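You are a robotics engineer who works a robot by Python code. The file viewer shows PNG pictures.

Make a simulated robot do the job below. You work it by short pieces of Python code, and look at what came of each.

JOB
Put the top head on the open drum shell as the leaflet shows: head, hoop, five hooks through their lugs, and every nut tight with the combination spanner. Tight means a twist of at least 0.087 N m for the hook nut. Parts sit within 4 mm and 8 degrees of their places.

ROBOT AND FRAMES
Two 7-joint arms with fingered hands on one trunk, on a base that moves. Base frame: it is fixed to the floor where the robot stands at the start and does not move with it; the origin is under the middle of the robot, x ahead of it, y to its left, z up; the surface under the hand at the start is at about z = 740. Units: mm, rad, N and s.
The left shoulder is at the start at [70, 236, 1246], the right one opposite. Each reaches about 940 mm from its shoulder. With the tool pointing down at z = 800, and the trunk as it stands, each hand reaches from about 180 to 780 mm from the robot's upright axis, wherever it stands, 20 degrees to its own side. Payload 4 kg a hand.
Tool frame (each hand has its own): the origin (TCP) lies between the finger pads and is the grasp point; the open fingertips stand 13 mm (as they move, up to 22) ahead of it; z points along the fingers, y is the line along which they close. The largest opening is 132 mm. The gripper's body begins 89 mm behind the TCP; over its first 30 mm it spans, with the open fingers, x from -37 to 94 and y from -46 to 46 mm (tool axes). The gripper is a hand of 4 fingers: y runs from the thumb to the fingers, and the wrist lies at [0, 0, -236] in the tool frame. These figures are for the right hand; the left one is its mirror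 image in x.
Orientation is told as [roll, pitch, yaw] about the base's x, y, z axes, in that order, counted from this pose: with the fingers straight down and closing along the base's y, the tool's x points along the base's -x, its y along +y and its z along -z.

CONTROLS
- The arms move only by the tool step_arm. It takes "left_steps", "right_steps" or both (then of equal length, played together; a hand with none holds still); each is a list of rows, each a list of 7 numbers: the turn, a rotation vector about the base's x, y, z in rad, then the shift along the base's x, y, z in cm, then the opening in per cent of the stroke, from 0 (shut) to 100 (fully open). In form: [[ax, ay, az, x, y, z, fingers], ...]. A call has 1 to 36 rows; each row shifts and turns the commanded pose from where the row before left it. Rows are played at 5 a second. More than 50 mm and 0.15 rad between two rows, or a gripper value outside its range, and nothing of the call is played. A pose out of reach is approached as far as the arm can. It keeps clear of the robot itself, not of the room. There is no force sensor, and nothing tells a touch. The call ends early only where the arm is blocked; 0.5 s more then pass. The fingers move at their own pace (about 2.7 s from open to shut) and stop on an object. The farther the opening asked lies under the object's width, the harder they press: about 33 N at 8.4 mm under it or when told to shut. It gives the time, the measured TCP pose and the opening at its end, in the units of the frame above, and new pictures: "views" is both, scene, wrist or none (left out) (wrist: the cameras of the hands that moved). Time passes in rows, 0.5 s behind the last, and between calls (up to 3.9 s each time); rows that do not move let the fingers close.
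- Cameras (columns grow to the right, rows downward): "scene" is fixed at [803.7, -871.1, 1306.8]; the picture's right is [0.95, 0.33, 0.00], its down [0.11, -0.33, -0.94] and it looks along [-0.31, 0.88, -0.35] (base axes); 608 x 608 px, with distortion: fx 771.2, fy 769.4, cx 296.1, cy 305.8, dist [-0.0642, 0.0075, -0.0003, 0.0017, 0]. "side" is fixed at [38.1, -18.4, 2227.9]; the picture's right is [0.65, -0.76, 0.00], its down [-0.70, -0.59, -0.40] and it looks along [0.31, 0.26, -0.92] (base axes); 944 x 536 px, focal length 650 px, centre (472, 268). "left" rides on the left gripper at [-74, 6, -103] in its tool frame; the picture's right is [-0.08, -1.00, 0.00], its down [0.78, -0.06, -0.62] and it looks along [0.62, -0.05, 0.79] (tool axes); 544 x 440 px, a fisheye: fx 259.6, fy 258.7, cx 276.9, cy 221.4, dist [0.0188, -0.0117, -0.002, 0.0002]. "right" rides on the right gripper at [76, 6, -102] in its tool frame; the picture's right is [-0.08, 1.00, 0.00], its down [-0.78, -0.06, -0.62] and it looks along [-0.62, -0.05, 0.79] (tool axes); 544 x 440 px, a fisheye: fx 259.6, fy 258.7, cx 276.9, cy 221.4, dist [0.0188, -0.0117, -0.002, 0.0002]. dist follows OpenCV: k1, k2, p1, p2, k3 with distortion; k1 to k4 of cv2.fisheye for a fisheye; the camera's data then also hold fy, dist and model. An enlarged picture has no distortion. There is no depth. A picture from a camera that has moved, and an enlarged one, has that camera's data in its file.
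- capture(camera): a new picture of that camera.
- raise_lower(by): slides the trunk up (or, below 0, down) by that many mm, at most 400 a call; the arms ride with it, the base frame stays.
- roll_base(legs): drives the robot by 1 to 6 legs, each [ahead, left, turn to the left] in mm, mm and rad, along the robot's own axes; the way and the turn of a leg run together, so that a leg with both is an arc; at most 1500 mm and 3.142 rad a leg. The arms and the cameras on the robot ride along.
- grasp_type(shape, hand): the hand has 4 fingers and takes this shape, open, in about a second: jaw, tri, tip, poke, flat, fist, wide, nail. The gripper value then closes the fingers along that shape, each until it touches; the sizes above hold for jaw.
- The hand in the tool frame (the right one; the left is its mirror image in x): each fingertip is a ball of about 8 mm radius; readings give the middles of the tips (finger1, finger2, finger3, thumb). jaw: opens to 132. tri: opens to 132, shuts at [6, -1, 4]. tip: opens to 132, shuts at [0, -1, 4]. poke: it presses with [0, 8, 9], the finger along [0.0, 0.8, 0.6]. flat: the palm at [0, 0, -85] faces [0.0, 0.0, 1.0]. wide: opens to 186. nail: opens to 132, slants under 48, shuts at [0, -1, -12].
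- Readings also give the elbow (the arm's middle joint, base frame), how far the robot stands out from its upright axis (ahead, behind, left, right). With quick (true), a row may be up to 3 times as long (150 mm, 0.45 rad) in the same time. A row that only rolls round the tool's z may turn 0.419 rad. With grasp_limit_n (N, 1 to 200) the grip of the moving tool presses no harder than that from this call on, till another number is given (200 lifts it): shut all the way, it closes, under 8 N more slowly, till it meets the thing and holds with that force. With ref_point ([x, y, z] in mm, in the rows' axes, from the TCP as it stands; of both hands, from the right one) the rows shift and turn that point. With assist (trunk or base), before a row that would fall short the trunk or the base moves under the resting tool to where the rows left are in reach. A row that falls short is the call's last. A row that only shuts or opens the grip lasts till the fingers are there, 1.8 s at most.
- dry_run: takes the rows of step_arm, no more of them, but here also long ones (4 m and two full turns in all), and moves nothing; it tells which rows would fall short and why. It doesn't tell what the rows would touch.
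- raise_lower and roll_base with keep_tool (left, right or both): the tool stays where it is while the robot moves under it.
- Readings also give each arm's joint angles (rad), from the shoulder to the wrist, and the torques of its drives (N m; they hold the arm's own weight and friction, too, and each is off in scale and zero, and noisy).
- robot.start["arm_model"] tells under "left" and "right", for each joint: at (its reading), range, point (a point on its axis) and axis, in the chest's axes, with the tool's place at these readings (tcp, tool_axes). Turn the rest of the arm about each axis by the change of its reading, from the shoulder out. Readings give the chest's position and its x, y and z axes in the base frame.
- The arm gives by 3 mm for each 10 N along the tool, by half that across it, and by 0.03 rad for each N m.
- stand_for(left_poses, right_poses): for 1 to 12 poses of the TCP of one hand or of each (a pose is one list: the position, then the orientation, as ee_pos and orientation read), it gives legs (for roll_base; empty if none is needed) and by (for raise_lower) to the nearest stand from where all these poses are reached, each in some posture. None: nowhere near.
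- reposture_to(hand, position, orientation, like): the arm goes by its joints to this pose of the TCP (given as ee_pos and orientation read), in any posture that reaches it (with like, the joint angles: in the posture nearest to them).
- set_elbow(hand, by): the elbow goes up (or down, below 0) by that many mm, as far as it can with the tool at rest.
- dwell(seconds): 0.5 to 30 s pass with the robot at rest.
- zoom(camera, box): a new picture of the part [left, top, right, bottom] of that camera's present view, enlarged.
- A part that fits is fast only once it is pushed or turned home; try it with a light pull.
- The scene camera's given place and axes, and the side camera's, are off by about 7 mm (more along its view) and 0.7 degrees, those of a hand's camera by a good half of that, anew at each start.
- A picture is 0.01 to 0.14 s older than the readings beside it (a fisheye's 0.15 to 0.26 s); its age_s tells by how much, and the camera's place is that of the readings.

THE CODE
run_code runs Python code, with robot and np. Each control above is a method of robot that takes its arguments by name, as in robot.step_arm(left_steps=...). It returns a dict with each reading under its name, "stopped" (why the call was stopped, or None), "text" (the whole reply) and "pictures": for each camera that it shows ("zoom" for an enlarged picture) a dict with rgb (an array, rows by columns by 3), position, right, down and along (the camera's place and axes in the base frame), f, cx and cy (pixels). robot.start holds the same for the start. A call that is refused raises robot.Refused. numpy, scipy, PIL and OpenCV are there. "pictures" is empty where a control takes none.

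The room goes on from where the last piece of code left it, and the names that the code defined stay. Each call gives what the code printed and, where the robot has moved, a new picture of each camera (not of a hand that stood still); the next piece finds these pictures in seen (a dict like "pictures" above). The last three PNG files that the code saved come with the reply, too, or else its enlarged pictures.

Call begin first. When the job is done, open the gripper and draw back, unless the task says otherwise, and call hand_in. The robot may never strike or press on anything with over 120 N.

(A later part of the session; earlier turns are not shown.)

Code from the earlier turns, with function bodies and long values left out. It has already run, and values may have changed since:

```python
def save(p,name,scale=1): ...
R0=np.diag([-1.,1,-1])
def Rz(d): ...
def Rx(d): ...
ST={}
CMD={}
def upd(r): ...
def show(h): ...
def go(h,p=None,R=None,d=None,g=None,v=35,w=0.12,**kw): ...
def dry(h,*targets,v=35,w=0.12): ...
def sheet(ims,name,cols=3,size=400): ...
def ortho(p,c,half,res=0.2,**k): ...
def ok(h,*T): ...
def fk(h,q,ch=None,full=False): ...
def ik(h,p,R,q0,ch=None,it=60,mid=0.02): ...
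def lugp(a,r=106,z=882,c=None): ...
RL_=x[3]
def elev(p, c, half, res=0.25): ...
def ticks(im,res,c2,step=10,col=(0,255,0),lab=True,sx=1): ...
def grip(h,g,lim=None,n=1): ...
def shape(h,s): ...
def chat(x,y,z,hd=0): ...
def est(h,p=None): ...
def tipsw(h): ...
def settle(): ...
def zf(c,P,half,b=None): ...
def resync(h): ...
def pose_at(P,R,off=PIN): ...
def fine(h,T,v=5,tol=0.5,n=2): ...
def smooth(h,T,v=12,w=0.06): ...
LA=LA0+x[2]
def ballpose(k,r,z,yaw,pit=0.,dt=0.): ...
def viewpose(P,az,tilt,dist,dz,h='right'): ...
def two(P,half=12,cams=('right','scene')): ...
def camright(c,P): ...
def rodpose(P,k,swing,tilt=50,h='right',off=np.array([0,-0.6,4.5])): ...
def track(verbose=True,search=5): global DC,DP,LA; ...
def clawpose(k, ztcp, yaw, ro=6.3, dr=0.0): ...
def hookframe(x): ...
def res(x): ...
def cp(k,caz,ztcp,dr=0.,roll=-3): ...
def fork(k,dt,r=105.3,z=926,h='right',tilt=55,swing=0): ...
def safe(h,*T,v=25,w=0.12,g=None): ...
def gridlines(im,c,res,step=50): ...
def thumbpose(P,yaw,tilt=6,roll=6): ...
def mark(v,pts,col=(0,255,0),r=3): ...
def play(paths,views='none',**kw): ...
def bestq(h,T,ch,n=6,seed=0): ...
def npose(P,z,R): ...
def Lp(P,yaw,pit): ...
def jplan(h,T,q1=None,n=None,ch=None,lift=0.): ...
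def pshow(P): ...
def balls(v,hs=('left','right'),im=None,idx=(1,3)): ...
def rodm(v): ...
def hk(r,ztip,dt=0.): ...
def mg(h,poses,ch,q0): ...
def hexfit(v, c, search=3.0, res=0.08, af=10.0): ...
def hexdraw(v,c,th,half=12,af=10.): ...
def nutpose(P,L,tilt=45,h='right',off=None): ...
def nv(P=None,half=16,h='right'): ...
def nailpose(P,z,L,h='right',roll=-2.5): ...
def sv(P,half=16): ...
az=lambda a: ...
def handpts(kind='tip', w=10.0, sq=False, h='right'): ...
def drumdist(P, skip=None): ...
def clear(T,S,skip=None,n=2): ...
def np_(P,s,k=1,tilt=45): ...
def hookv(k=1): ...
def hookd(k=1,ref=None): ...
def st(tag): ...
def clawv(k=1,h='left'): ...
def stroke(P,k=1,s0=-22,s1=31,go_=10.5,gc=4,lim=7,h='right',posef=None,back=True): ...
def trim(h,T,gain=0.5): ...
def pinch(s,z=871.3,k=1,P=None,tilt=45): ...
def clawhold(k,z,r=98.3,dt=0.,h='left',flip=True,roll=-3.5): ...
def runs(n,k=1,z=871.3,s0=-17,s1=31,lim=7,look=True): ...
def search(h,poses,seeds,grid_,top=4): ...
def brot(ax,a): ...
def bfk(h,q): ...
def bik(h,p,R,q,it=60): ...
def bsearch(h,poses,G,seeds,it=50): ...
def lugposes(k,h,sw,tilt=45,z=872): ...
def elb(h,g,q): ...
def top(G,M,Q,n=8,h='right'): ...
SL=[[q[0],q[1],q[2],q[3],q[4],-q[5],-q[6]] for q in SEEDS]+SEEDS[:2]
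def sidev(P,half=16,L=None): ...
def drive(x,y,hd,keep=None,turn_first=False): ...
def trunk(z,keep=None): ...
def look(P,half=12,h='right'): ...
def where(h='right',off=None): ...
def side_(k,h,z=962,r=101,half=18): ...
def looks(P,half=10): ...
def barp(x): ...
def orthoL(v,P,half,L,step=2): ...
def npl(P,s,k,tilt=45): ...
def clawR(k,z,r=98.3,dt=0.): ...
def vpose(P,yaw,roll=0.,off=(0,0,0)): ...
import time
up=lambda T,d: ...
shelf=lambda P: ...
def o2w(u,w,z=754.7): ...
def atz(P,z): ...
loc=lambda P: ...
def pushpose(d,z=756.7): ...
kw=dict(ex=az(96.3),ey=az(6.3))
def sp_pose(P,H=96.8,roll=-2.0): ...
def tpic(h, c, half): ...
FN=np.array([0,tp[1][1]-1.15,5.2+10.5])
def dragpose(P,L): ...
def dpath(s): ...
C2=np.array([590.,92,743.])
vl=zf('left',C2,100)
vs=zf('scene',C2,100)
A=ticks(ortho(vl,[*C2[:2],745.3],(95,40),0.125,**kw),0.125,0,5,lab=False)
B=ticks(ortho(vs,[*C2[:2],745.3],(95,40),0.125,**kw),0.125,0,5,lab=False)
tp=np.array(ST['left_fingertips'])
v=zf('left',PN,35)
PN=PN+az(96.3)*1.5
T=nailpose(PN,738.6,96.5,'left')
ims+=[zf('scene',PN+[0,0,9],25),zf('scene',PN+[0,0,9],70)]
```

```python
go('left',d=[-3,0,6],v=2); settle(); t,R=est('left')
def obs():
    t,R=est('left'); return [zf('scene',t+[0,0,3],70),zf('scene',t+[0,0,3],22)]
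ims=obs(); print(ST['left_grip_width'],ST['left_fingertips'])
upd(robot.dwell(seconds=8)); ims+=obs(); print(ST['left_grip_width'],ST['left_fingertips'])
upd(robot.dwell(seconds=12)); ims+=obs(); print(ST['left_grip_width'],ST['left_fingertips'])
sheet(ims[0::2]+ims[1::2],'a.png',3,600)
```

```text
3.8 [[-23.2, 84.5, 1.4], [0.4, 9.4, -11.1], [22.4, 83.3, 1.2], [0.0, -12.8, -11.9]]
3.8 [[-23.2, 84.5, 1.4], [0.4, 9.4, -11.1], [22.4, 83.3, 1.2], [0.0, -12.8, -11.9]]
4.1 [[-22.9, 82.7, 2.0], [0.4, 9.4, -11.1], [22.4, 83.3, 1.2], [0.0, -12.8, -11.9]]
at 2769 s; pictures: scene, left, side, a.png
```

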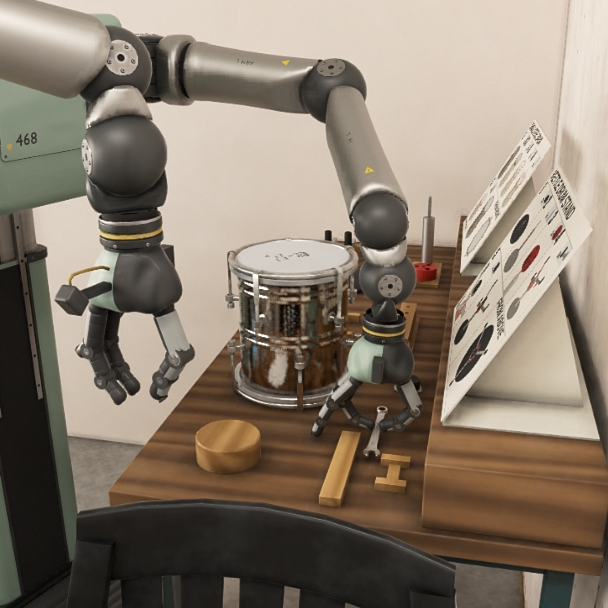

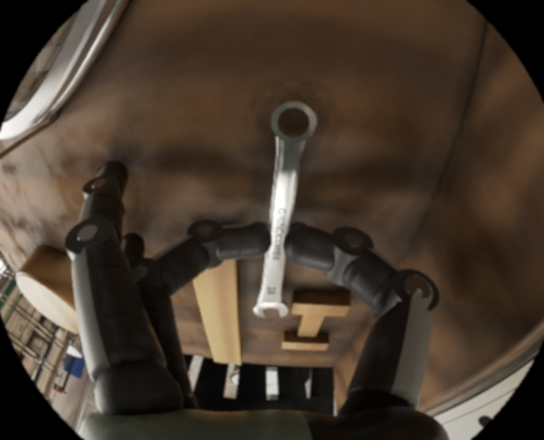

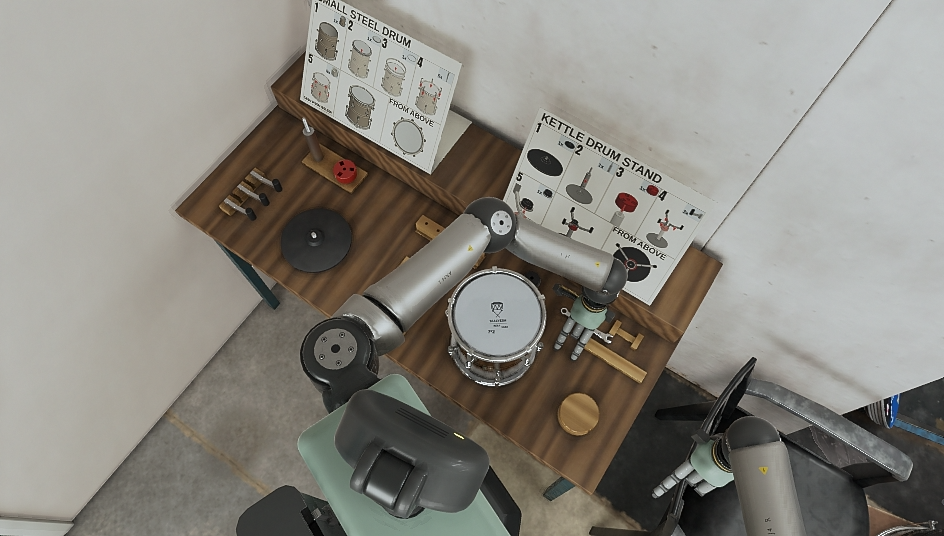

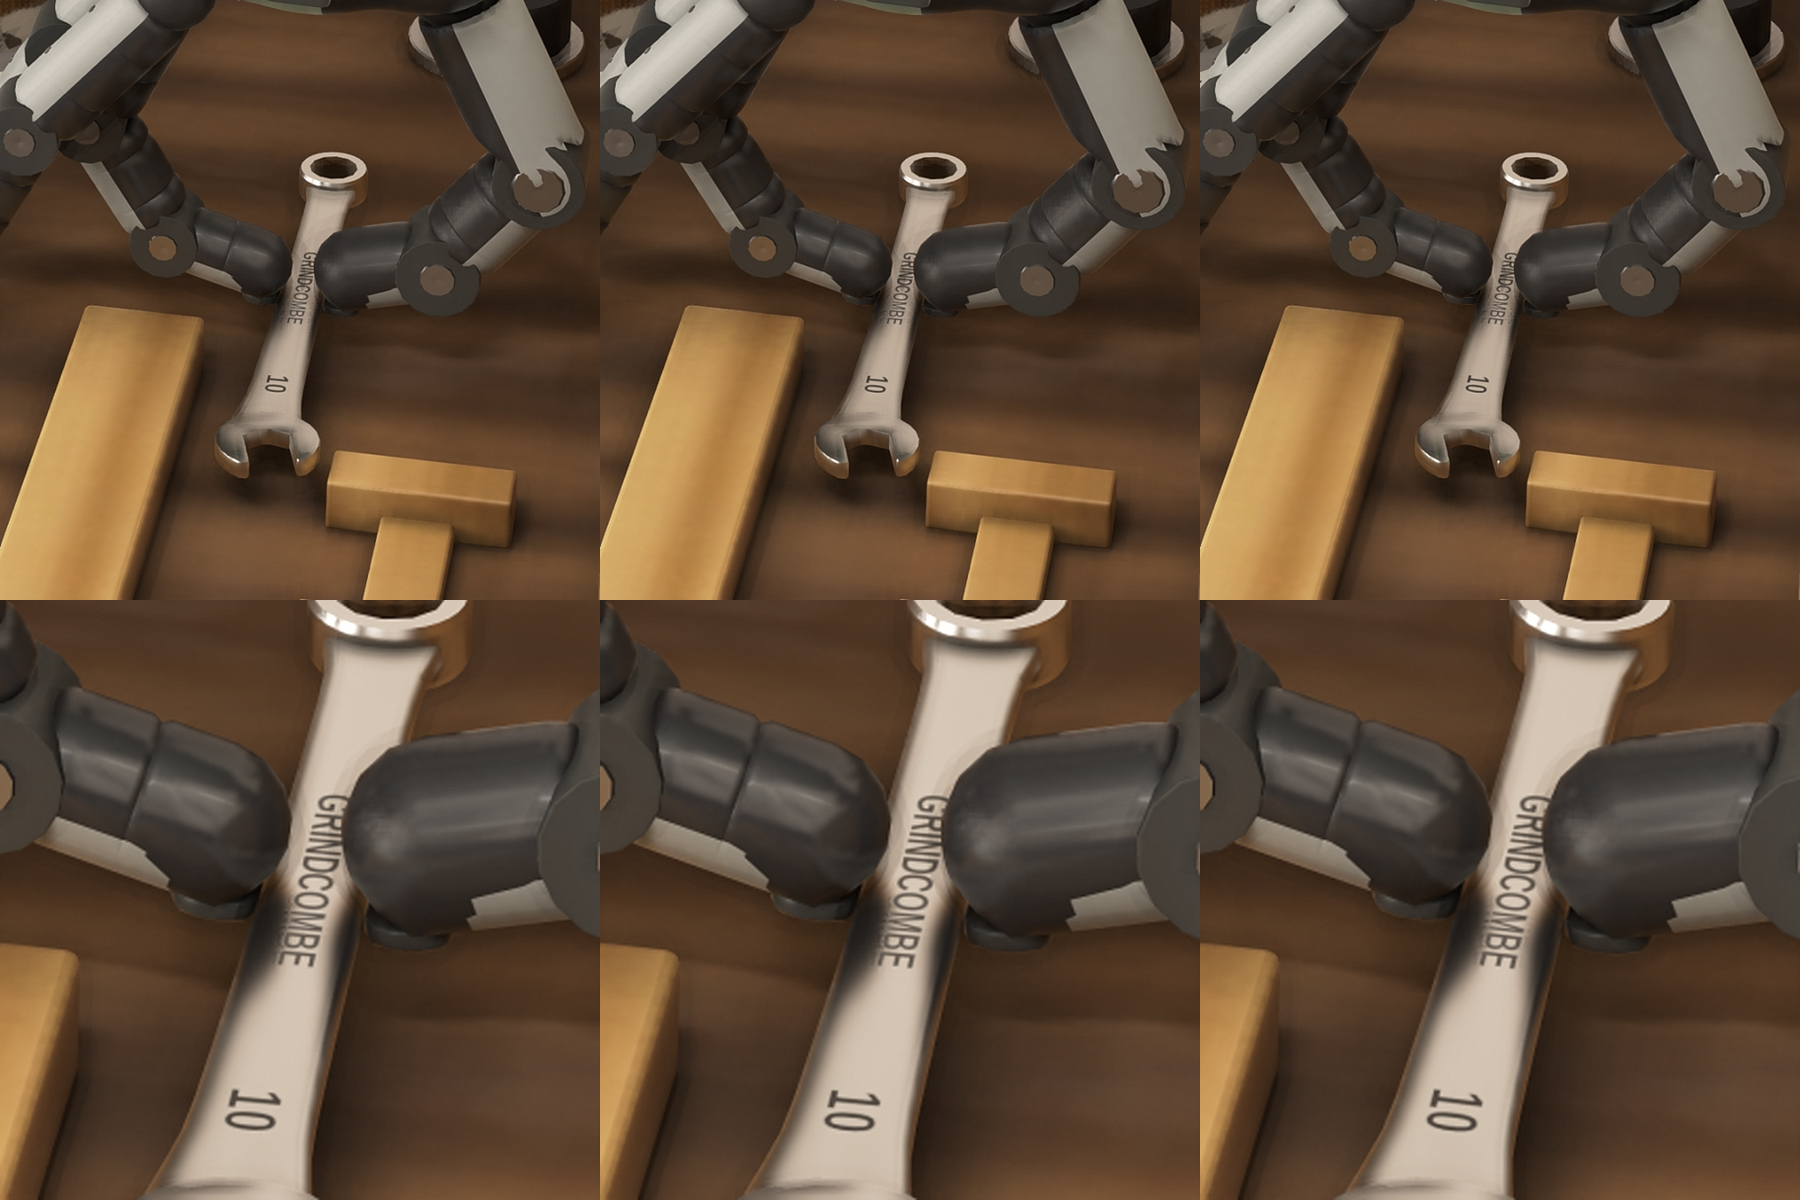

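```python
RO=np.array([0,-1.,4.3]); SLEN=124.
def ringR(A,pitch=6.,up_=1):
    z=az(A); y=np.array([0,0,1.])*up_; R=np.c_[np.cross(y,z),y,z]
    return R@Rx(-pitch)
def sppose(N,H,psi=0.,pitch=6.,up_=1,L=SLEN): return pose_at(np.array(N,float)+az(H)*L,ringR(H+180+psi,pitch,up_),RO)
print(ringR(0))
rng=np.random.default_rng(0)
HS=[[0.3,0.3,-0.3,1.6,0,0,0],[0.6,0.8,-0.8,1.6,0,0,1.5],[0.6,0.8,-0.8,1.6,0,0,-1.5],[1.2,1.0,-1.4,1.8,-0.5,1.2,0],[1.2,1.0,-1.4,1.8,-0.5,-1.2,0],[1.8,0.3,-2.0,1.8,-1.1,1.3,0],[1.8,0.3,-2.0,1.8,-1.1,-1.3,0],[0.3,0.3,-0.3,1.6,0,0,2.5],[0.3,0.3,-0.3,1.6,0,0,-2.5]]
def lugsearch(k,H0,psi,G,h='right',up_=1,span=72):
    N=lugp(LA[k],RL_,872); poses=[sppose(N,H0+d,psi,6,up_) for d in np.linspace(-3,span,5)]
    M,Q=bsearch(h,poses,G,HS)
    for i in range(len(G)):
        if M[i]>0:
            for q in Q[i][[0,2,4]]:
                P=fk(h,q,chat(*G[i]),True)[2]
                if min(np.hypot(*(P[j,:2]-G[i][:2])) for j in(4,5,6))<270: M[i]=-0.01
    return M,Q
t0=time.time()
G=np.array([[x,y,z,hd] for x in(-450,-350,-250) for y in(150,250,350,450,550) for z in(1200,1300) for hd in(-30,0,30)],float)
for H0 in (150,175,200):
    M,Q=lugsearch(0,H0,0,G); MC,QC=bsearch('left',[clawhold(0,962)],G,SL); print('lug0',H0); top(G,np.minimum(M,MC),Q,4)
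print(time.time()-t0)
```

```text
[[ 0.    -0.105  0.995]
 [ 1.     0.     0.   ]
 [ 0.     0.995  0.105]]
lug0 150
0.02 [-350.  450. 1200.  -30.] [ 0.11 -0.32 -1.08  1.23  1.15  0.15 -0.02] [ 0.72  0.54 -1.12  1.21 -0.16  0.75  0.8 ] [-294.  303.  883.] [-60. 457. 851.] [-296.  -32.  976.]
-0.01 [-250.  550. 1200.  -30.] [-0.12  0.02 -0.95  1.75  0.99  0.12 -0.13] [ 0.59  0.8  -0.97  1.3  -0.25  0.93  0.77] [-317.  339.  853.] [-61. 456. 849.] [-282.   31.  994.]
-0.01 [-250.  350. 1200.  -30.] [-0.26 -0.39 -1.13  1.35  1.13  0.46 -0.19] [ 0.43  0.69 -1.06  1.7  -0.1   0.48  0.68] [-285.  281.  896.] [-60. 449. 874.] [-290. -129.  948.]
-0.01 [-250.  550. 1300.  -30.] [-0.08 -0.02 -0.95  1.38  1.04  0.28  0.15] [ 0.64  0.62 -1.17  0.9  -0.09  1.15  0.75] [-298.  343.  953.] [-58. 460. 862.] [-232.   64. 1066.]
lug0 175
-0.01 [-350.  150. 1200.    0.] [-0.03 -0.28 -1.    1.41  1.13  0.24 -0.13] [ 0.53  0.71 -0.97  1.44 -0.14  0.67  0.77] [-273.   35.  873.] [-127.  276.  858.] [-122. -292.  968.]
-0.01 [-350.  250. 1300.    0.] [-0.1  -0.1  -0.84  1.34  1.02  0.34  0.11] [ 0.54  0.67 -1.06  0.99 -0.11  1.07  0.71] [-293.   73.  957.] [-125.  281.  866.] [-116. -179. 1060.]
-0.01 [-250.  150. 1200.    0.] [-0.32 -0.25 -1.05  1.59  1.08  0.43 -0.25] [ 0.28  0.86 -0.91  1.77 -0.06  0.56  0.71] [-268.   27.  882.] [-124.  270.  872.] [ -93. -333.  971.]
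-0.01 [-250.  150. 1200.  -30.] [-0.26 -0.28 -1.36  1.38  0.93  0.33 -0.22] [ 0.75  0.29 -1.3   1.33 -0.34  0.68  0.66] [-309.   59.  884.] [-126.  273.  865.] [-136. -270.  956.]
lug0 200
-0.01 [-350.  150. 1200.    0.] [ 0.18  0.35 -1.25  1.81  0.95 -0.11  0.19] [ 1.03  0.33 -1.49  0.48 -0.08  1.51  0.98] [-208. -175.  871.] [-110.   87.  831.] [  12. -168. 1028.]
-0.01 [-250.  150. 1200.    0.] [-0.1   0.36 -1.22  1.98  0.95  0.06 -0.02] [ 0.86  0.7  -1.33  1.2  -0.28  1.16  0.77] [-203. -179.  865.] [-112.   88.  845.] [  41. -285. 1019.]
-0.01 [-250.  250. 1200.    0.] [-0.12  0.65 -1.18  2.11  0.97  0.07  0.15] [ 0.9   0.81 -1.4   1.09 -0.25  1.37  0.79] [-203. -172.  906.] [-113.   88.  845.] [  29. -215. 1040.]
-0.01 [-250.  150. 1300.    0.] [-0.2   0.25 -1.06  1.64  0.82  0.31  0.14] [ 0.82  0.47 -1.46  0.74 -0.25  1.39  0.64] [-232. -145.  960.] [-112.   91.  864.] [  61. -214. 1082.]
12.39316463470459
at 2769 s; pictures: none, as the robot has not moved
```

```python
def margins(h,poses,ch,seeds,it=45):
    S=np.array(seeds,float); n=len(poses); tc,Rc=ch
    p=np.array([Rc.T@(a[0]-tc) for a in poses]); R=np.array([Rc.T@a[1] for a in poses])
    q,m=bik(h,np.repeat(p,len(S),0),np.repeat(R,len(S),0),np.tile(S,(n,1)),it)
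    t,Rq,P,A=bfk(h,q); bad=np.hypot(P[:,4:,0]+4,P[:,4:,1]).min(1)<260
    m=np.where(bad,-1,m).reshape(n,len(S)); b=m.argmax(1)
    return m.max(1),q.reshape(n,len(S),7)[np.arange(n),b]
t0=time.time()
# reach of the level right hand: ring position (x,y) in the robot frame, approach azimuth A
XS=np.arange(300,851,50.); YS=np.arange(-600,401,50.); AS=np.arange(-90,151,15.)
HS2=[[0.3,0.3,-0.8,1.6,0.5,0,0],[0.9,0.6,-1.3,1.4,-0.2,1.0,0.8],[0.0,0.3,-1.0,1.6,1.0,-0.3,0]]
RM={}
for z in (1150,1250):
    poses=[pose_at([x,y,872],ringR(A),RO) for x in XS for y in YS for A in AS]
    m,q=margins('right',poses,chat(0,0,z,0),HS2,35); RM[z]=m.reshape(len(XS),len(YS),len(AS)); print(time.time()-t0)
for z in RM:
    print(z); print('     ',' '.join('%9d'%x for x in XS[::2]))
    for j in range(len(YS)-1,-1,-2):
        row=[]
        for i in range(0,len(XS),2):
            o=AS[RM[z][i,j]>0.15]; row.append('%4d..%-3d'%(o.min(),o.max()) if len(o) else '    -    ')
        print('%5d'%YS[j],' '.join(row))
```

```text
11.735270500183105
22.906380891799927
1150
            300       400       500       600       700       800
  400   90..120   60..105   60..90      -         -         -    
  300   90..135   75..135   30..105   30..90    45..60      -    
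  200   90..150   75..150   45..120   15..105   15..75    30..45 
  100   75..150   60..150   45..135    0..105    0..90    15..60 
    0   75..150   45..150   30..135  -15..105  -15..90     0..60 
 -100   60..150   30..135   15..120  -15..105  -15..90   -15..60 
 -200   45..120   30..135    0..120  -30..105  -30..75   -30..60 
 -300   45..105    0..105  -45..105  -45..90   -45..75   -45..45 
 -400   75..90   -60..90   -60..90   -60..75   -60..60   -60..30 
 -500  -75..60   -75..75   -75..60   -75..60   -90..45   -60..15 
 -600  -90..45   -90..45   -90..45   -90..30   -90..15   -60..0  
1250
            300       400       500       600       700       800
  400   90..105   60..90      -         -         -         -    
  300   90..135   75..120   45..105   45..75      -         -    
  200   90..150   75..135   45..105   15..90    30..60      -    
  100   75..150   60..135   45..120    0..90    15..75    30..45 
    0   60..150   45..135   30..120  -15..90     0..75     0..45 
 -100   45..135   30..135   15..120  -15..90   -15..75   -15..45 
 -200   15..120   15..120    0..105  -30..90   -30..60   -15..45 
 -300    0..120    0..105  -45..90   -45..75   -45..60   -30..30 
 -400  -15..90   -60..90   -60..75   -60..60   -60..45   -45..15 
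 -500  -75..60   -75..60   -75..60   -90..45   -75..30   -45..0  
 -600  -90..45   -90..45   -90..30   -90..30   -75..15   -30..-15
at 2769 s; pictures: none, as the robot has not moved
```

```python
HP=np.array([530.,65,905]); HH=225.
TLh=nailpose(HP,HP[2]-3,HH,'left'); RINGh=HP+az(HH)*55
print(RINGh, ik('left',*TLh,ST['left_joint angles']))
for zc in (1240,1300):
  ch=chat(-23.4,108.2,zc,-15.2)
  for up_ in (-1,1):
    T=pose_at(RINGh,ringR(HH+180+20,6,up_),RO)
    for s in HS:
        q,e,m=ik('right',*T,s,ch,it=100)
        if e<1.5:
            P=fk('right',q,ch,True)[2]; print(zc,up_,q.round(2),round(m,2),P[3].round(0),P[4].round(0),P[5].round(0))
print(ST['right_joint angles'],CMD['right'][0])
```

```text
[491.109  26.109 905.   ] (array([ 1.784,  0.407, -1.969,  1.679, -1.205,  0.131,  2.315]), np.float64(6.889883213490165e-13), np.float64(0.2612964894448693))
1240 -1 [ 0.96  0.75 -1.65  1.69  0.09  0.43 -2.17] 0.82 [ 143. -404. 1082.] [ 336. -242.  955.] [ 390. -191.  929.]
1240 -1 [ 0.95  0.76 -1.62  1.69  0.06  0.43 -2.18] 0.82 [ 141. -403. 1079.] [ 336. -242.  955.] [ 390. -191.  929.]
1240 -1 [ 0.97  0.75 -1.66  1.69  0.09  0.43 -2.17] 0.82 [ 144. -404. 1082.] [ 336. -242.  955.] [ 390. -191.  929.]
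1240 -1 [ 0.98  0.75 -1.67  1.69  0.1   0.43 -2.16] 0.82 [ 145. -404. 1084.] [ 336. -242.  955.] [ 390. -191.  929.]
1240 -1 [ 0.97  0.75 -1.66  1.69  0.1   0.43 -2.17] 0.82 [ 144. -404. 1083.] [ 336. -242.  955.] [ 390. -191.  929.]
1240 -1 [ 0.9   0.76 -1.56  1.69  0.01  0.43 -2.21] 0.79 [ 135. -402. 1071.] [ 337. -242.  956.] [ 390. -191.  929.]
1240 1 [ 0.35  0.49 -0.68  1.51 -0.69  0.56  0.41] 0.78 [  73. -311.  952.] [ 345. -248.  912.] [ 390. -191.  881.]
1240 1 [ 0.6   0.66 -1.2   1.56 -0.12  0.64  0.74] 0.95 [ 102. -366. 1005.] [ 333. -237.  909.] [ 390. -191.  881.]
1240 1 [ 0.36  0.49 -0.69  1.52 -0.68  0.56  0.42] 0.79 [  74. -312.  952.] [ 345. -247.  912.] [ 390. -191.  881.]
1240 1 [ 0.55  0.64 -1.11  1.56 -0.22  0.64  0.69] 0.96 [  95. -360.  996.] [ 335. -239.  910.] [ 390. -191.  881.]
1240 1 [ 0.44  0.58 -0.9   1.54 -0.44  0.61  0.55] 0.97 [  82. -340.  974.] [ 340. -242.  912.] [ 390. -191.  881.]
1240 1 [ 0.55  0.64 -1.11  1.56 -0.22  0.64  0.69] 0.96 [  95. -360.  996.] [ 335. -239.  910.] [ 390. -191.  881.]
1240 1 [ 0.6   0.66 -1.2   1.56 -0.12  0.64  0.74] 0.95 [ 102. -366. 1005.] [ 333. -237.  909.] [ 390. -191.  881.]
1240 1 [ 0.64  0.67 -1.27  1.56 -0.05  0.65  0.78] 0.95 [ 107. -371. 1013.] [ 332. -236.  908.] [ 390. -191.  881.]
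1240 1 [ 0.32  0.44 -0.59  1.5  -0.79  0.52  0.36] 0.68 [  71. -298.  943.] [ 347. -250.  910.] [ 390. -191.  881.]
1300 -1 [ 0.91  0.67 -1.73  1.52  0.18  0.52 -2.2 ] 0.81 [ 152. -382. 1119.] [ 334. -237.  959.] [ 390. -191.  929.]
1300 -1 [ 0.91  0.67 -1.72  1.52  0.17  0.52 -2.2 ] 0.8 [ 151. -382. 1117.] [ 334. -237.  959.] [ 390. -191.  929.]
1300 -1 [ 0.91  0.67 -1.73  1.52  0.18  0.52 -2.2 ] 0.81 [ 152. -382. 1119.] [ 334. -237.  959.] [ 390. -191.  929.]
1300 -1 [ 0.92  0.67 -1.74  1.52  0.19  0.52 -2.19] 0.81 [ 153. -382. 1119.] [ 334. -237.  959.] [ 390. -191.  929.]
1300 -1 [ 0.92  0.67 -1.73  1.52  0.19  0.52 -2.19] 0.81 [ 153. -382. 1119.] [ 334. -237.  959.] [ 390. -191.  929.]
1300 -1 [ 0.89  0.67 -1.7   1.52  0.15  0.52 -2.21] 0.79 [ 149. -382. 1115.] [ 334. -237.  959.] [ 390. -191.  929.]
1300 1 [ 0.38  0.44 -0.77  1.31 -0.68  0.68  0.29] 0.79 [  87. -299. 1009.] [ 349. -244.  921.] [ 390. -191.  881.]
1300 1 [ 0.58  0.58 -1.25  1.37 -0.1   0.76  0.68] 0.98 [ 110. -343. 1048.] [ 333. -232.  917.] [ 390. -191.  881.]
1300 1 [ 0.38  0.44 -0.77  1.31 -0.69  0.68  0.29] 0.78 [  87. -298. 1009.] [ 350. -245.  921.] [ 390. -191.  881.]
1300 1 [ 0.53  0.56 -1.15  1.36 -0.22  0.76  0.6 ] 0.96 [ 103. -336. 1040.] [ 337. -234.  919.] [ 390. -191.  881.]
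1300 1 [ 0.46  0.52 -0.99  1.35 -0.42  0.73  0.47] 0.92 [  94. -323. 1026.] [ 342. -238.  921.] [ 390. -191.  881.]
1300 1 [ 0.53  0.56 -1.14  1.36 -0.23  0.75  0.59] 0.96 [ 102. -335. 1039.] [ 337. -234.  919.] [ 390. -191.  881.]
1300 1 [ 0.58  0.58 -1.26  1.37 -0.09  0.76  0.68] 0.98 [ 110. -343. 1049.] [ 333. -232.  917.] [ 390. -191.  881.]
1300 1 [ 0.62  0.59 -1.35  1.37  0.02  0.76  0.75] 0.99 [ 117. -347. 1056.] [ 331. -230.  914.] [ 390. -191.  881.]
1300 1 [ 0.36  0.4  -0.68  1.29 -0.79  0.64  0.22] 0.67 [  85. -287. 1002.] [ 352. -248.  920.] [ 390. -191.  881.]
[2.075, 0.677, -2.178, 1.852, -1.197, 0.29, -0.593] [ 426.506 -257.266  963.787]
at 2769 s; pictures: none, as the robot has not moved
```

```python
HP=np.array([540.,65,935]); TLh=nailpose(HP,HP[2]-3,HH,'left'); RINGh=HP+az(HH)*55
TRh=pose_at(RINGh,ringR(HH+180+20,0,-1),RO); TRpre=(TRh[0]-TRh[1][:,2]*90+[0,0,30],TRh[1])
q1,e,m=ik('right',*TRpre,[0.96,0.75,-1.65,1.69,0.09,0.43,-2.17]); print(q1,e,m)
P=jplan('right',TRpre,q1,lift=40)
SR=handpts('tip',30)
for p,R in P:
    W=p+SR[:,:3]@R.T; print(p.round(0),R[:,2].round(2),'min z',(W[:,2]-SR[:,3]).min().round(0),clear((p,R),SR,n=1))
print(dry('right',*P))
```

```text
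[ 0.938  0.986 -1.567  1.811  0.117  0.603 -2.128] 2.9858921665975695e-13 0.7026133533152372
[ 431. -193.  948.] [ 0.01  0.23 -0.97] min z 932.0 [(297.5, 'hook1', 87)]
[ 434. -134.  943.] [ 0.02  0.45 -0.89] min z 920.0 [(245.0, 'hook1', 0)]
[437. -87. 947.] [ 0.05  0.63 -0.77] min z 901.0 [(195.6, 'hoop', 30)]
[441. -52. 955.] [ 0.1   0.78 -0.62] min z 886.0 [(160.5, 'hoop', 30)]
[447. -33. 964.] [ 0.16  0.87 -0.46] min z 875.0 [(143.9, 'hoop', 30)]
[454. -28. 970.] [ 0.24  0.92 -0.3 ] min z 867.0 [(144.4, 'hoop', 31)]
[459. -38. 970.] [ 0.33  0.93 -0.14] min z 860.0 [(153.2, 'hoop', 31)]
[461. -59. 964.] [0.42 0.91 0.  ] min z 853.0 [(173.3, 'lug1', 46)]
every row is in reach
right fingertips at the last pose, as now bent (base frame): [[484.0, -63.0, 948.0], [463.0, -54.0, 948.0], [436.0, -57.0, 864.0], [462.0, -55.0, 981.0]]
at 2769 s; pictures: scene, side
```

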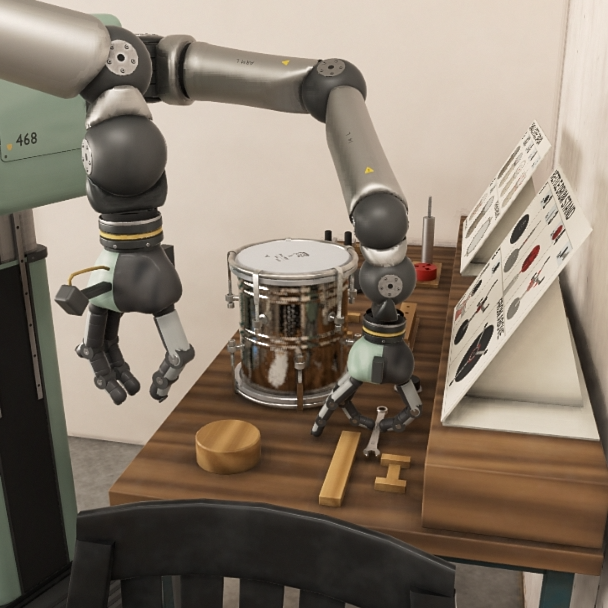

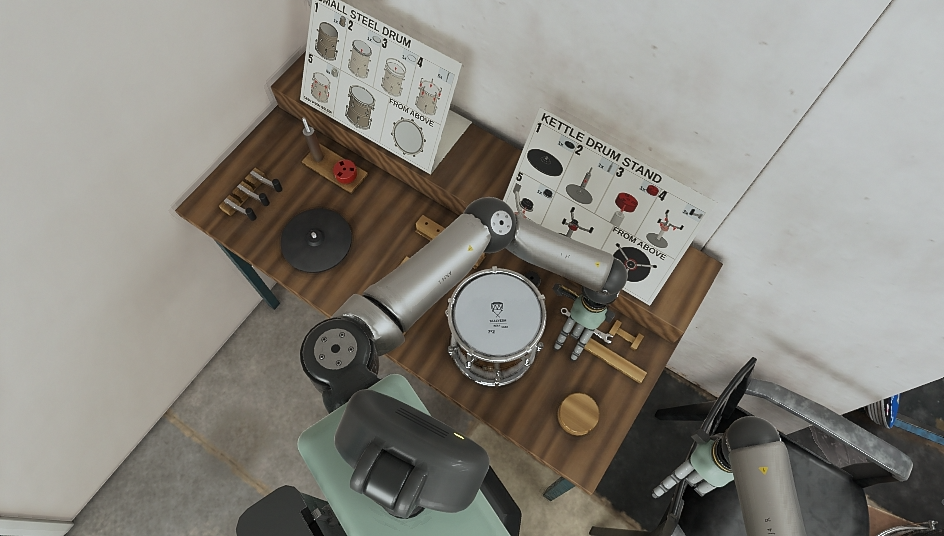

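```python
shape('right','tip'); grip('right',17,20,2)
resync('right'); P=jplan('right',TRpre,q1,lift=40)
safe('right',*P,v=22,w=0.08); settle(); show('right'); print(ST['right_elbow'],ST['right_fingertips'],ST['chest position']); show('left')
```

```text
right pos [461.3 -56.1 965.5] ori [-89.725  -0.286 154.985] w 23.7 err [0.044 3.256 1.5  ] [-0.128  0.376 -0.014] q [ 1.19   0.962 -1.936  1.817  0.368  0.574 -2.011]
[110.9, -452.1, 1151.0] [[23.2, 103.4, -12.1], [-0.3, 18.7, 5.2], [-23.6, 103.3, -12.6], [0.2, -21.2, 3.1]] [-14.9, 105.5, 1244.9]
left pos [589.6  93.9 750.7] ori [ 2.235  0.172 96.142] w 3.8 err [ 0.165 -0.376  0.1  ] [-0.142 -0.283 -0.357] q [ 1.529  0.286 -2.157  1.213 -0.993  0.195 -0.211]
at 2785 s; pictures: scene, right, side
```

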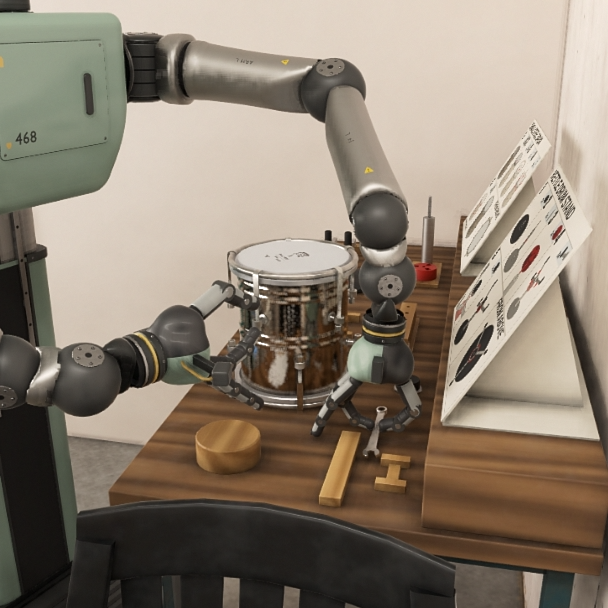

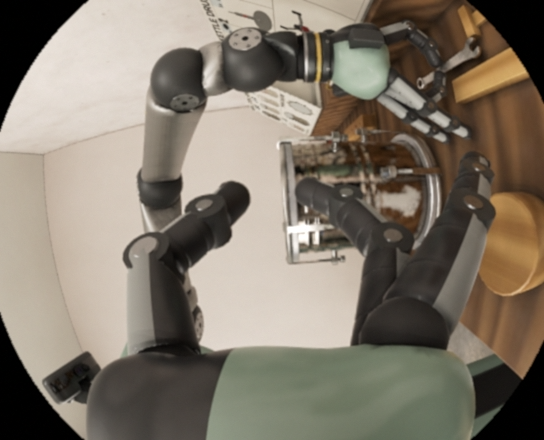

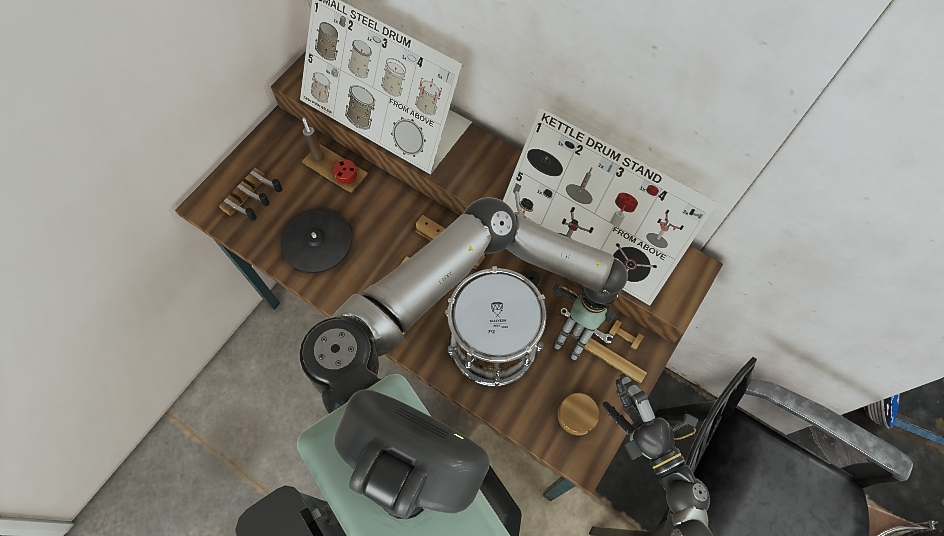

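```python
T1=nailpose([565,80],900,96.5,'left'); T2=nailpose([560,75],932,HH,'left')
assert ok('left',T1,T2,TLh)
go('left',d=[-5,0,30],v=6); smooth('left',T1,v=14); smooth('left',T2,v=12,w=0.09); smooth('left',TLh,v=6)
settle(); show('left'); t,R=est('left'); Pr=t+R@np.array([-56,-1.5,-3])
vl=zf('left',Pr,16); vr=zf('right',Pr,25); vs=zf('scene',Pr,30)
print(Pr)
sheet([ticks(ortho(vl,Pr+[0,0,3.75],14,0.05,ex=az(65+90),ey=az(65+180)),0.05,0,2,lab=False),ticks(elev(vr,Pr,20,0.07),0.07,Pr[2],2),ticks(elev(vs,Pr,20,0.07),0.07,Pr[2],2)],'a.png',3,600)
```

```text
left pos [540.   63.2 932.2] ori [   2.005    0.172 -135.619] w 3.9 err [-0.94 -0.86  0.2 ] [ 0.473  0.226 -0.618] q [ 1.841  0.396 -1.962  1.663 -1.239  0.192  2.297]
[499.878  25.627 935.143]
at 2800 s; pictures: scene, left, side, a.png
```

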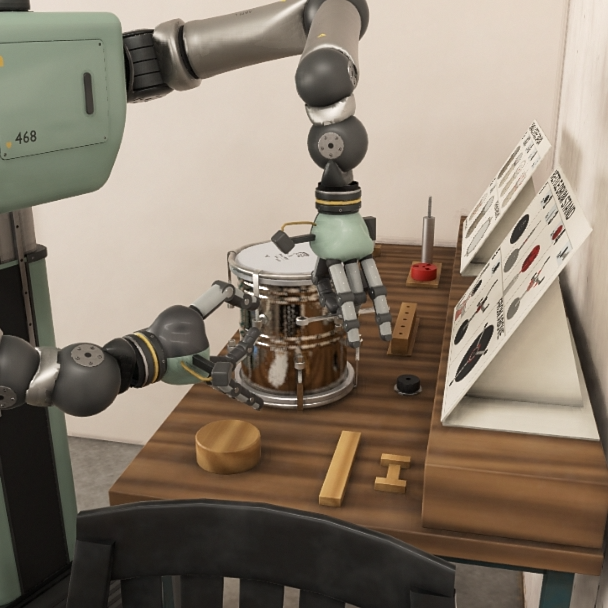

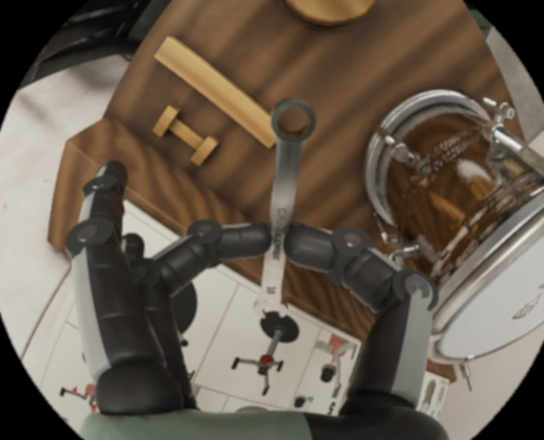

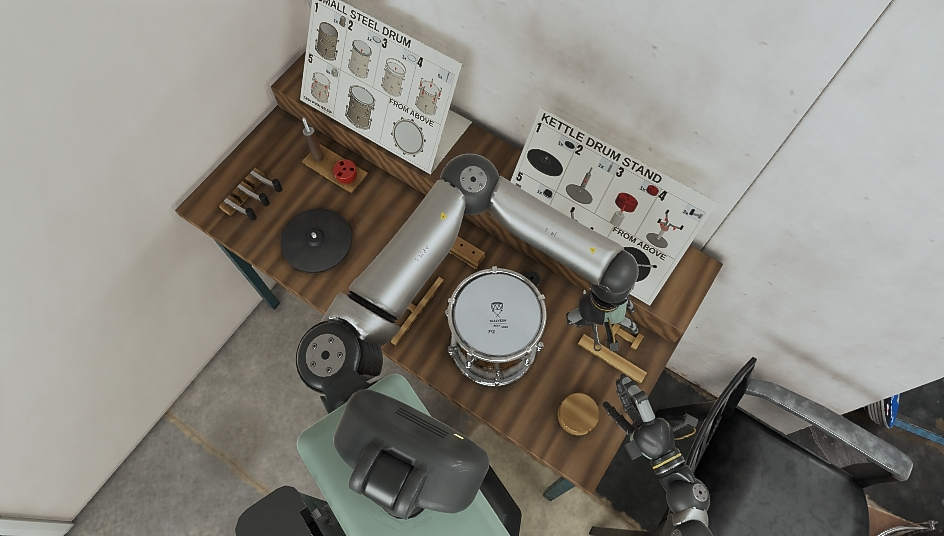

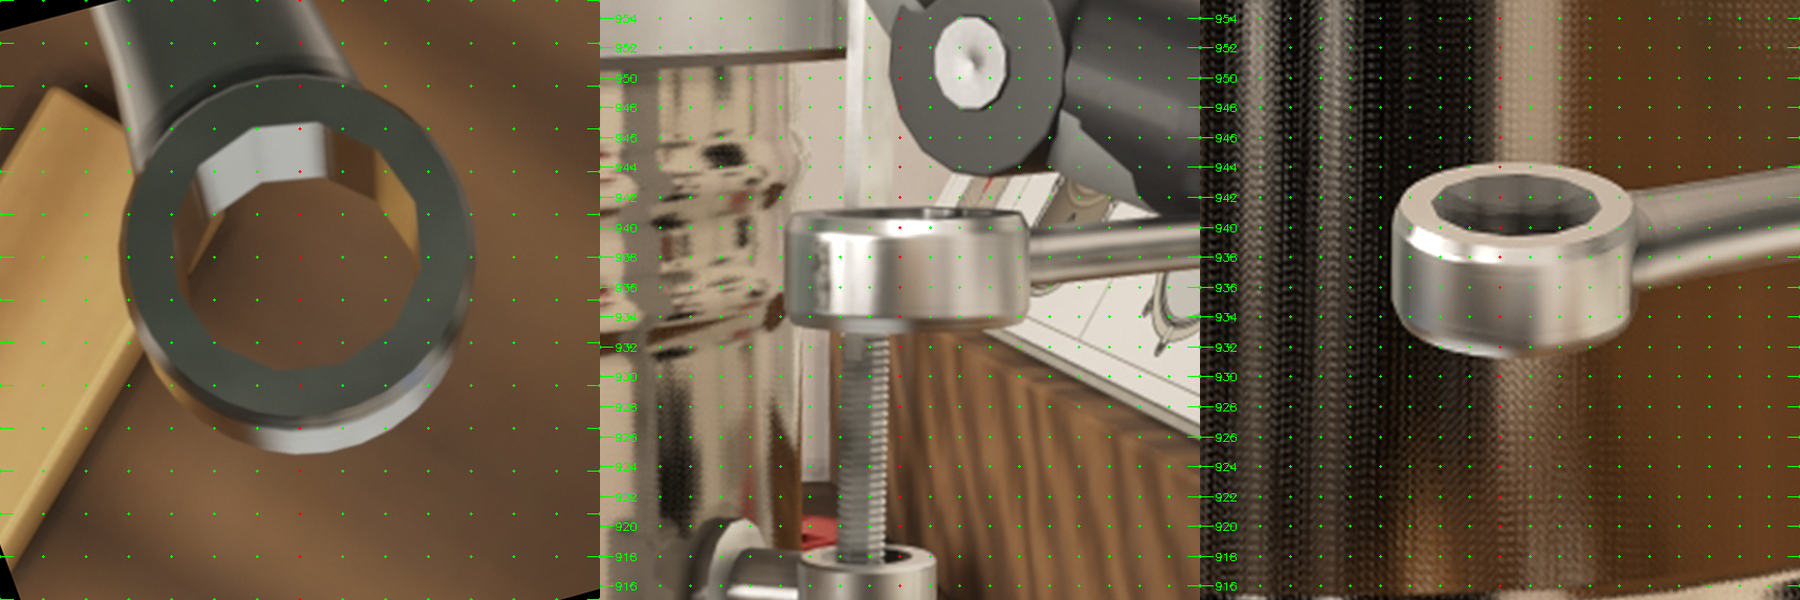

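```python
RC2=Pr+2.1*az(65)+[0,0,2.0]; RO=np.array([0,-0.9,4.3])
TRh=pose_at(RC2,ringR(65,7,-1),RO); back=lambda T,d:(T[0]-T[1][:,2]*d,T[1])
resync('right'); safe('right',back(TRh,60),back(TRh,28),v=10,w=0.05); print(fine('right',back(TRh,20),v=4))
go('right',*TRh,v=3); print(fine('right',TRh,v=2)); print(tipsw('right')[[1,3]]-RC2,ST['right_fingertips'])
def hv():
    vl=zf('left',RC2,22); vr=zf('right',RC2,30); vs=zf('scene',RC2,35)
    return [ticks(ortho(vl,RC2+[0,0,3.75],20,0.07,ex=az(65+90),ey=az(65+180)),0.07,0,2,lab=False),ticks(elev(vr,RC2,28,0.1),0.1,RC2[2],2),ticks(elev(vs,RC2,28,0.1),0.1,RC2[2],2)]
sheet(hv(),'a.png',3,600)
```

```text
[-0.545  0.21  -0.395]
[ 0.878  0.125 -0.6  ]
[[  0.051  -1.153 -20.167]
 [  1.504   1.263  19.692]] [[23.2, 103.4, -12.1], [-0.3, 18.7, 5.2], [-23.6, 103.3, -12.6], [0.2, -21.2, 3.1]]
at 2811 s; pictures: scene, right, side, a.png
```

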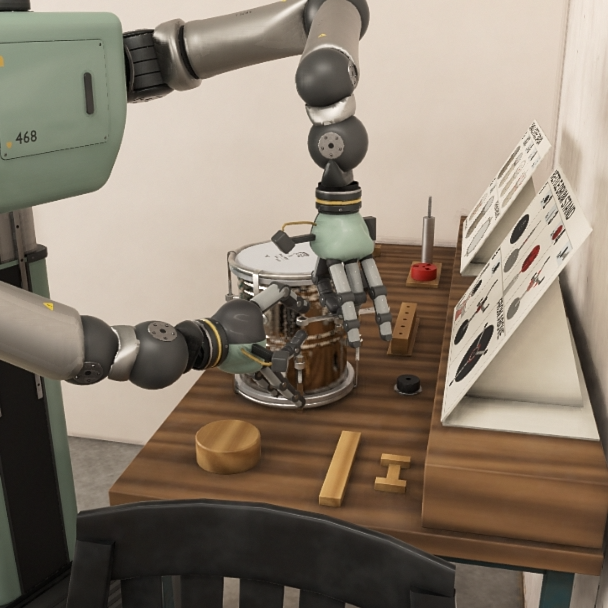

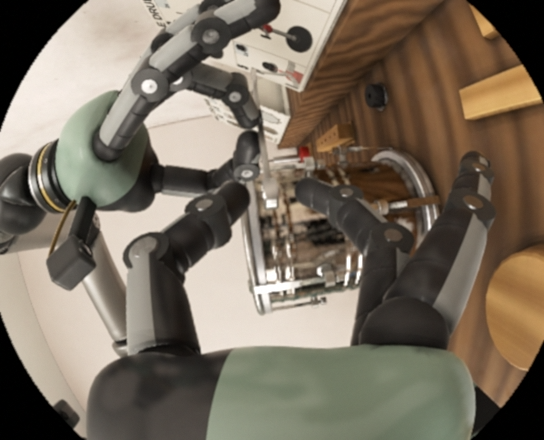

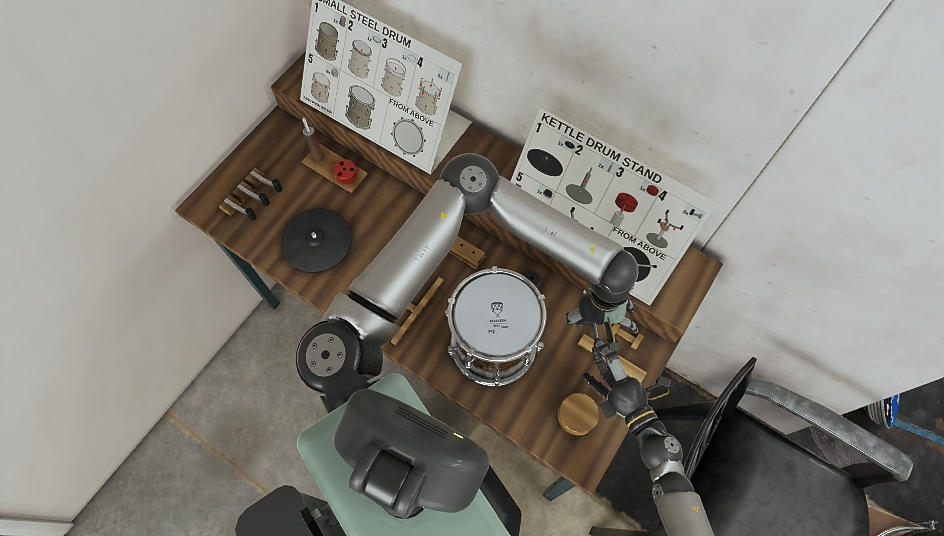

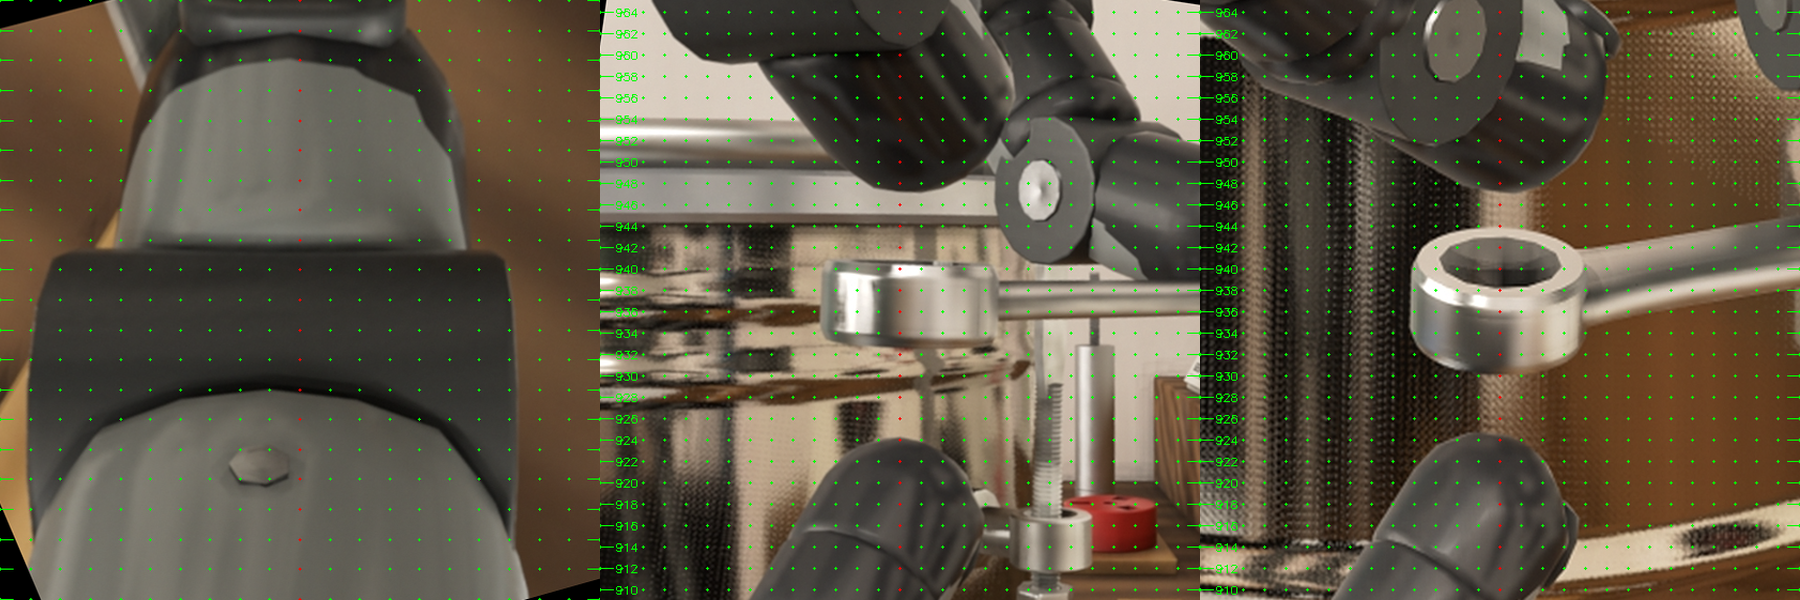

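```python
go('right',d=[0,0.5,1.0],v=0.6)
grip('right',0,5,3); settle(); print(ST['right_grip_width'],ST['right_fingertips'],ST['left_grip_width']); print(tipsw('right')[[1,3]]-RC2)
ims=hv()[1:]
grip('right',0,12,3); settle(); print(ST['right_grip_width'],ST['right_fingertips'],ST['left_grip_width'])
ims+=hv()[1:]
sheet(ims,'a.png',2,600)
```

```text
0.1 [[23.9, 91.3, -3.6], [0.1, 7.1, 5.9], [-23.5, 95.5, -6.2], [-0.5, -10.4, 3.5]] 4.1
[[-0.347  1.672 -7.388]
 [-1.072  1.745 10.271]]
0.1 [[23.2, 81.3, 1.7], [-0.3, 5.7, 5.6], [-22.7, 82.4, 2.9], [-0.5, -10.4, 3.5]] 4.1
at 2815 s; pictures: scene, right, side, a.png
```

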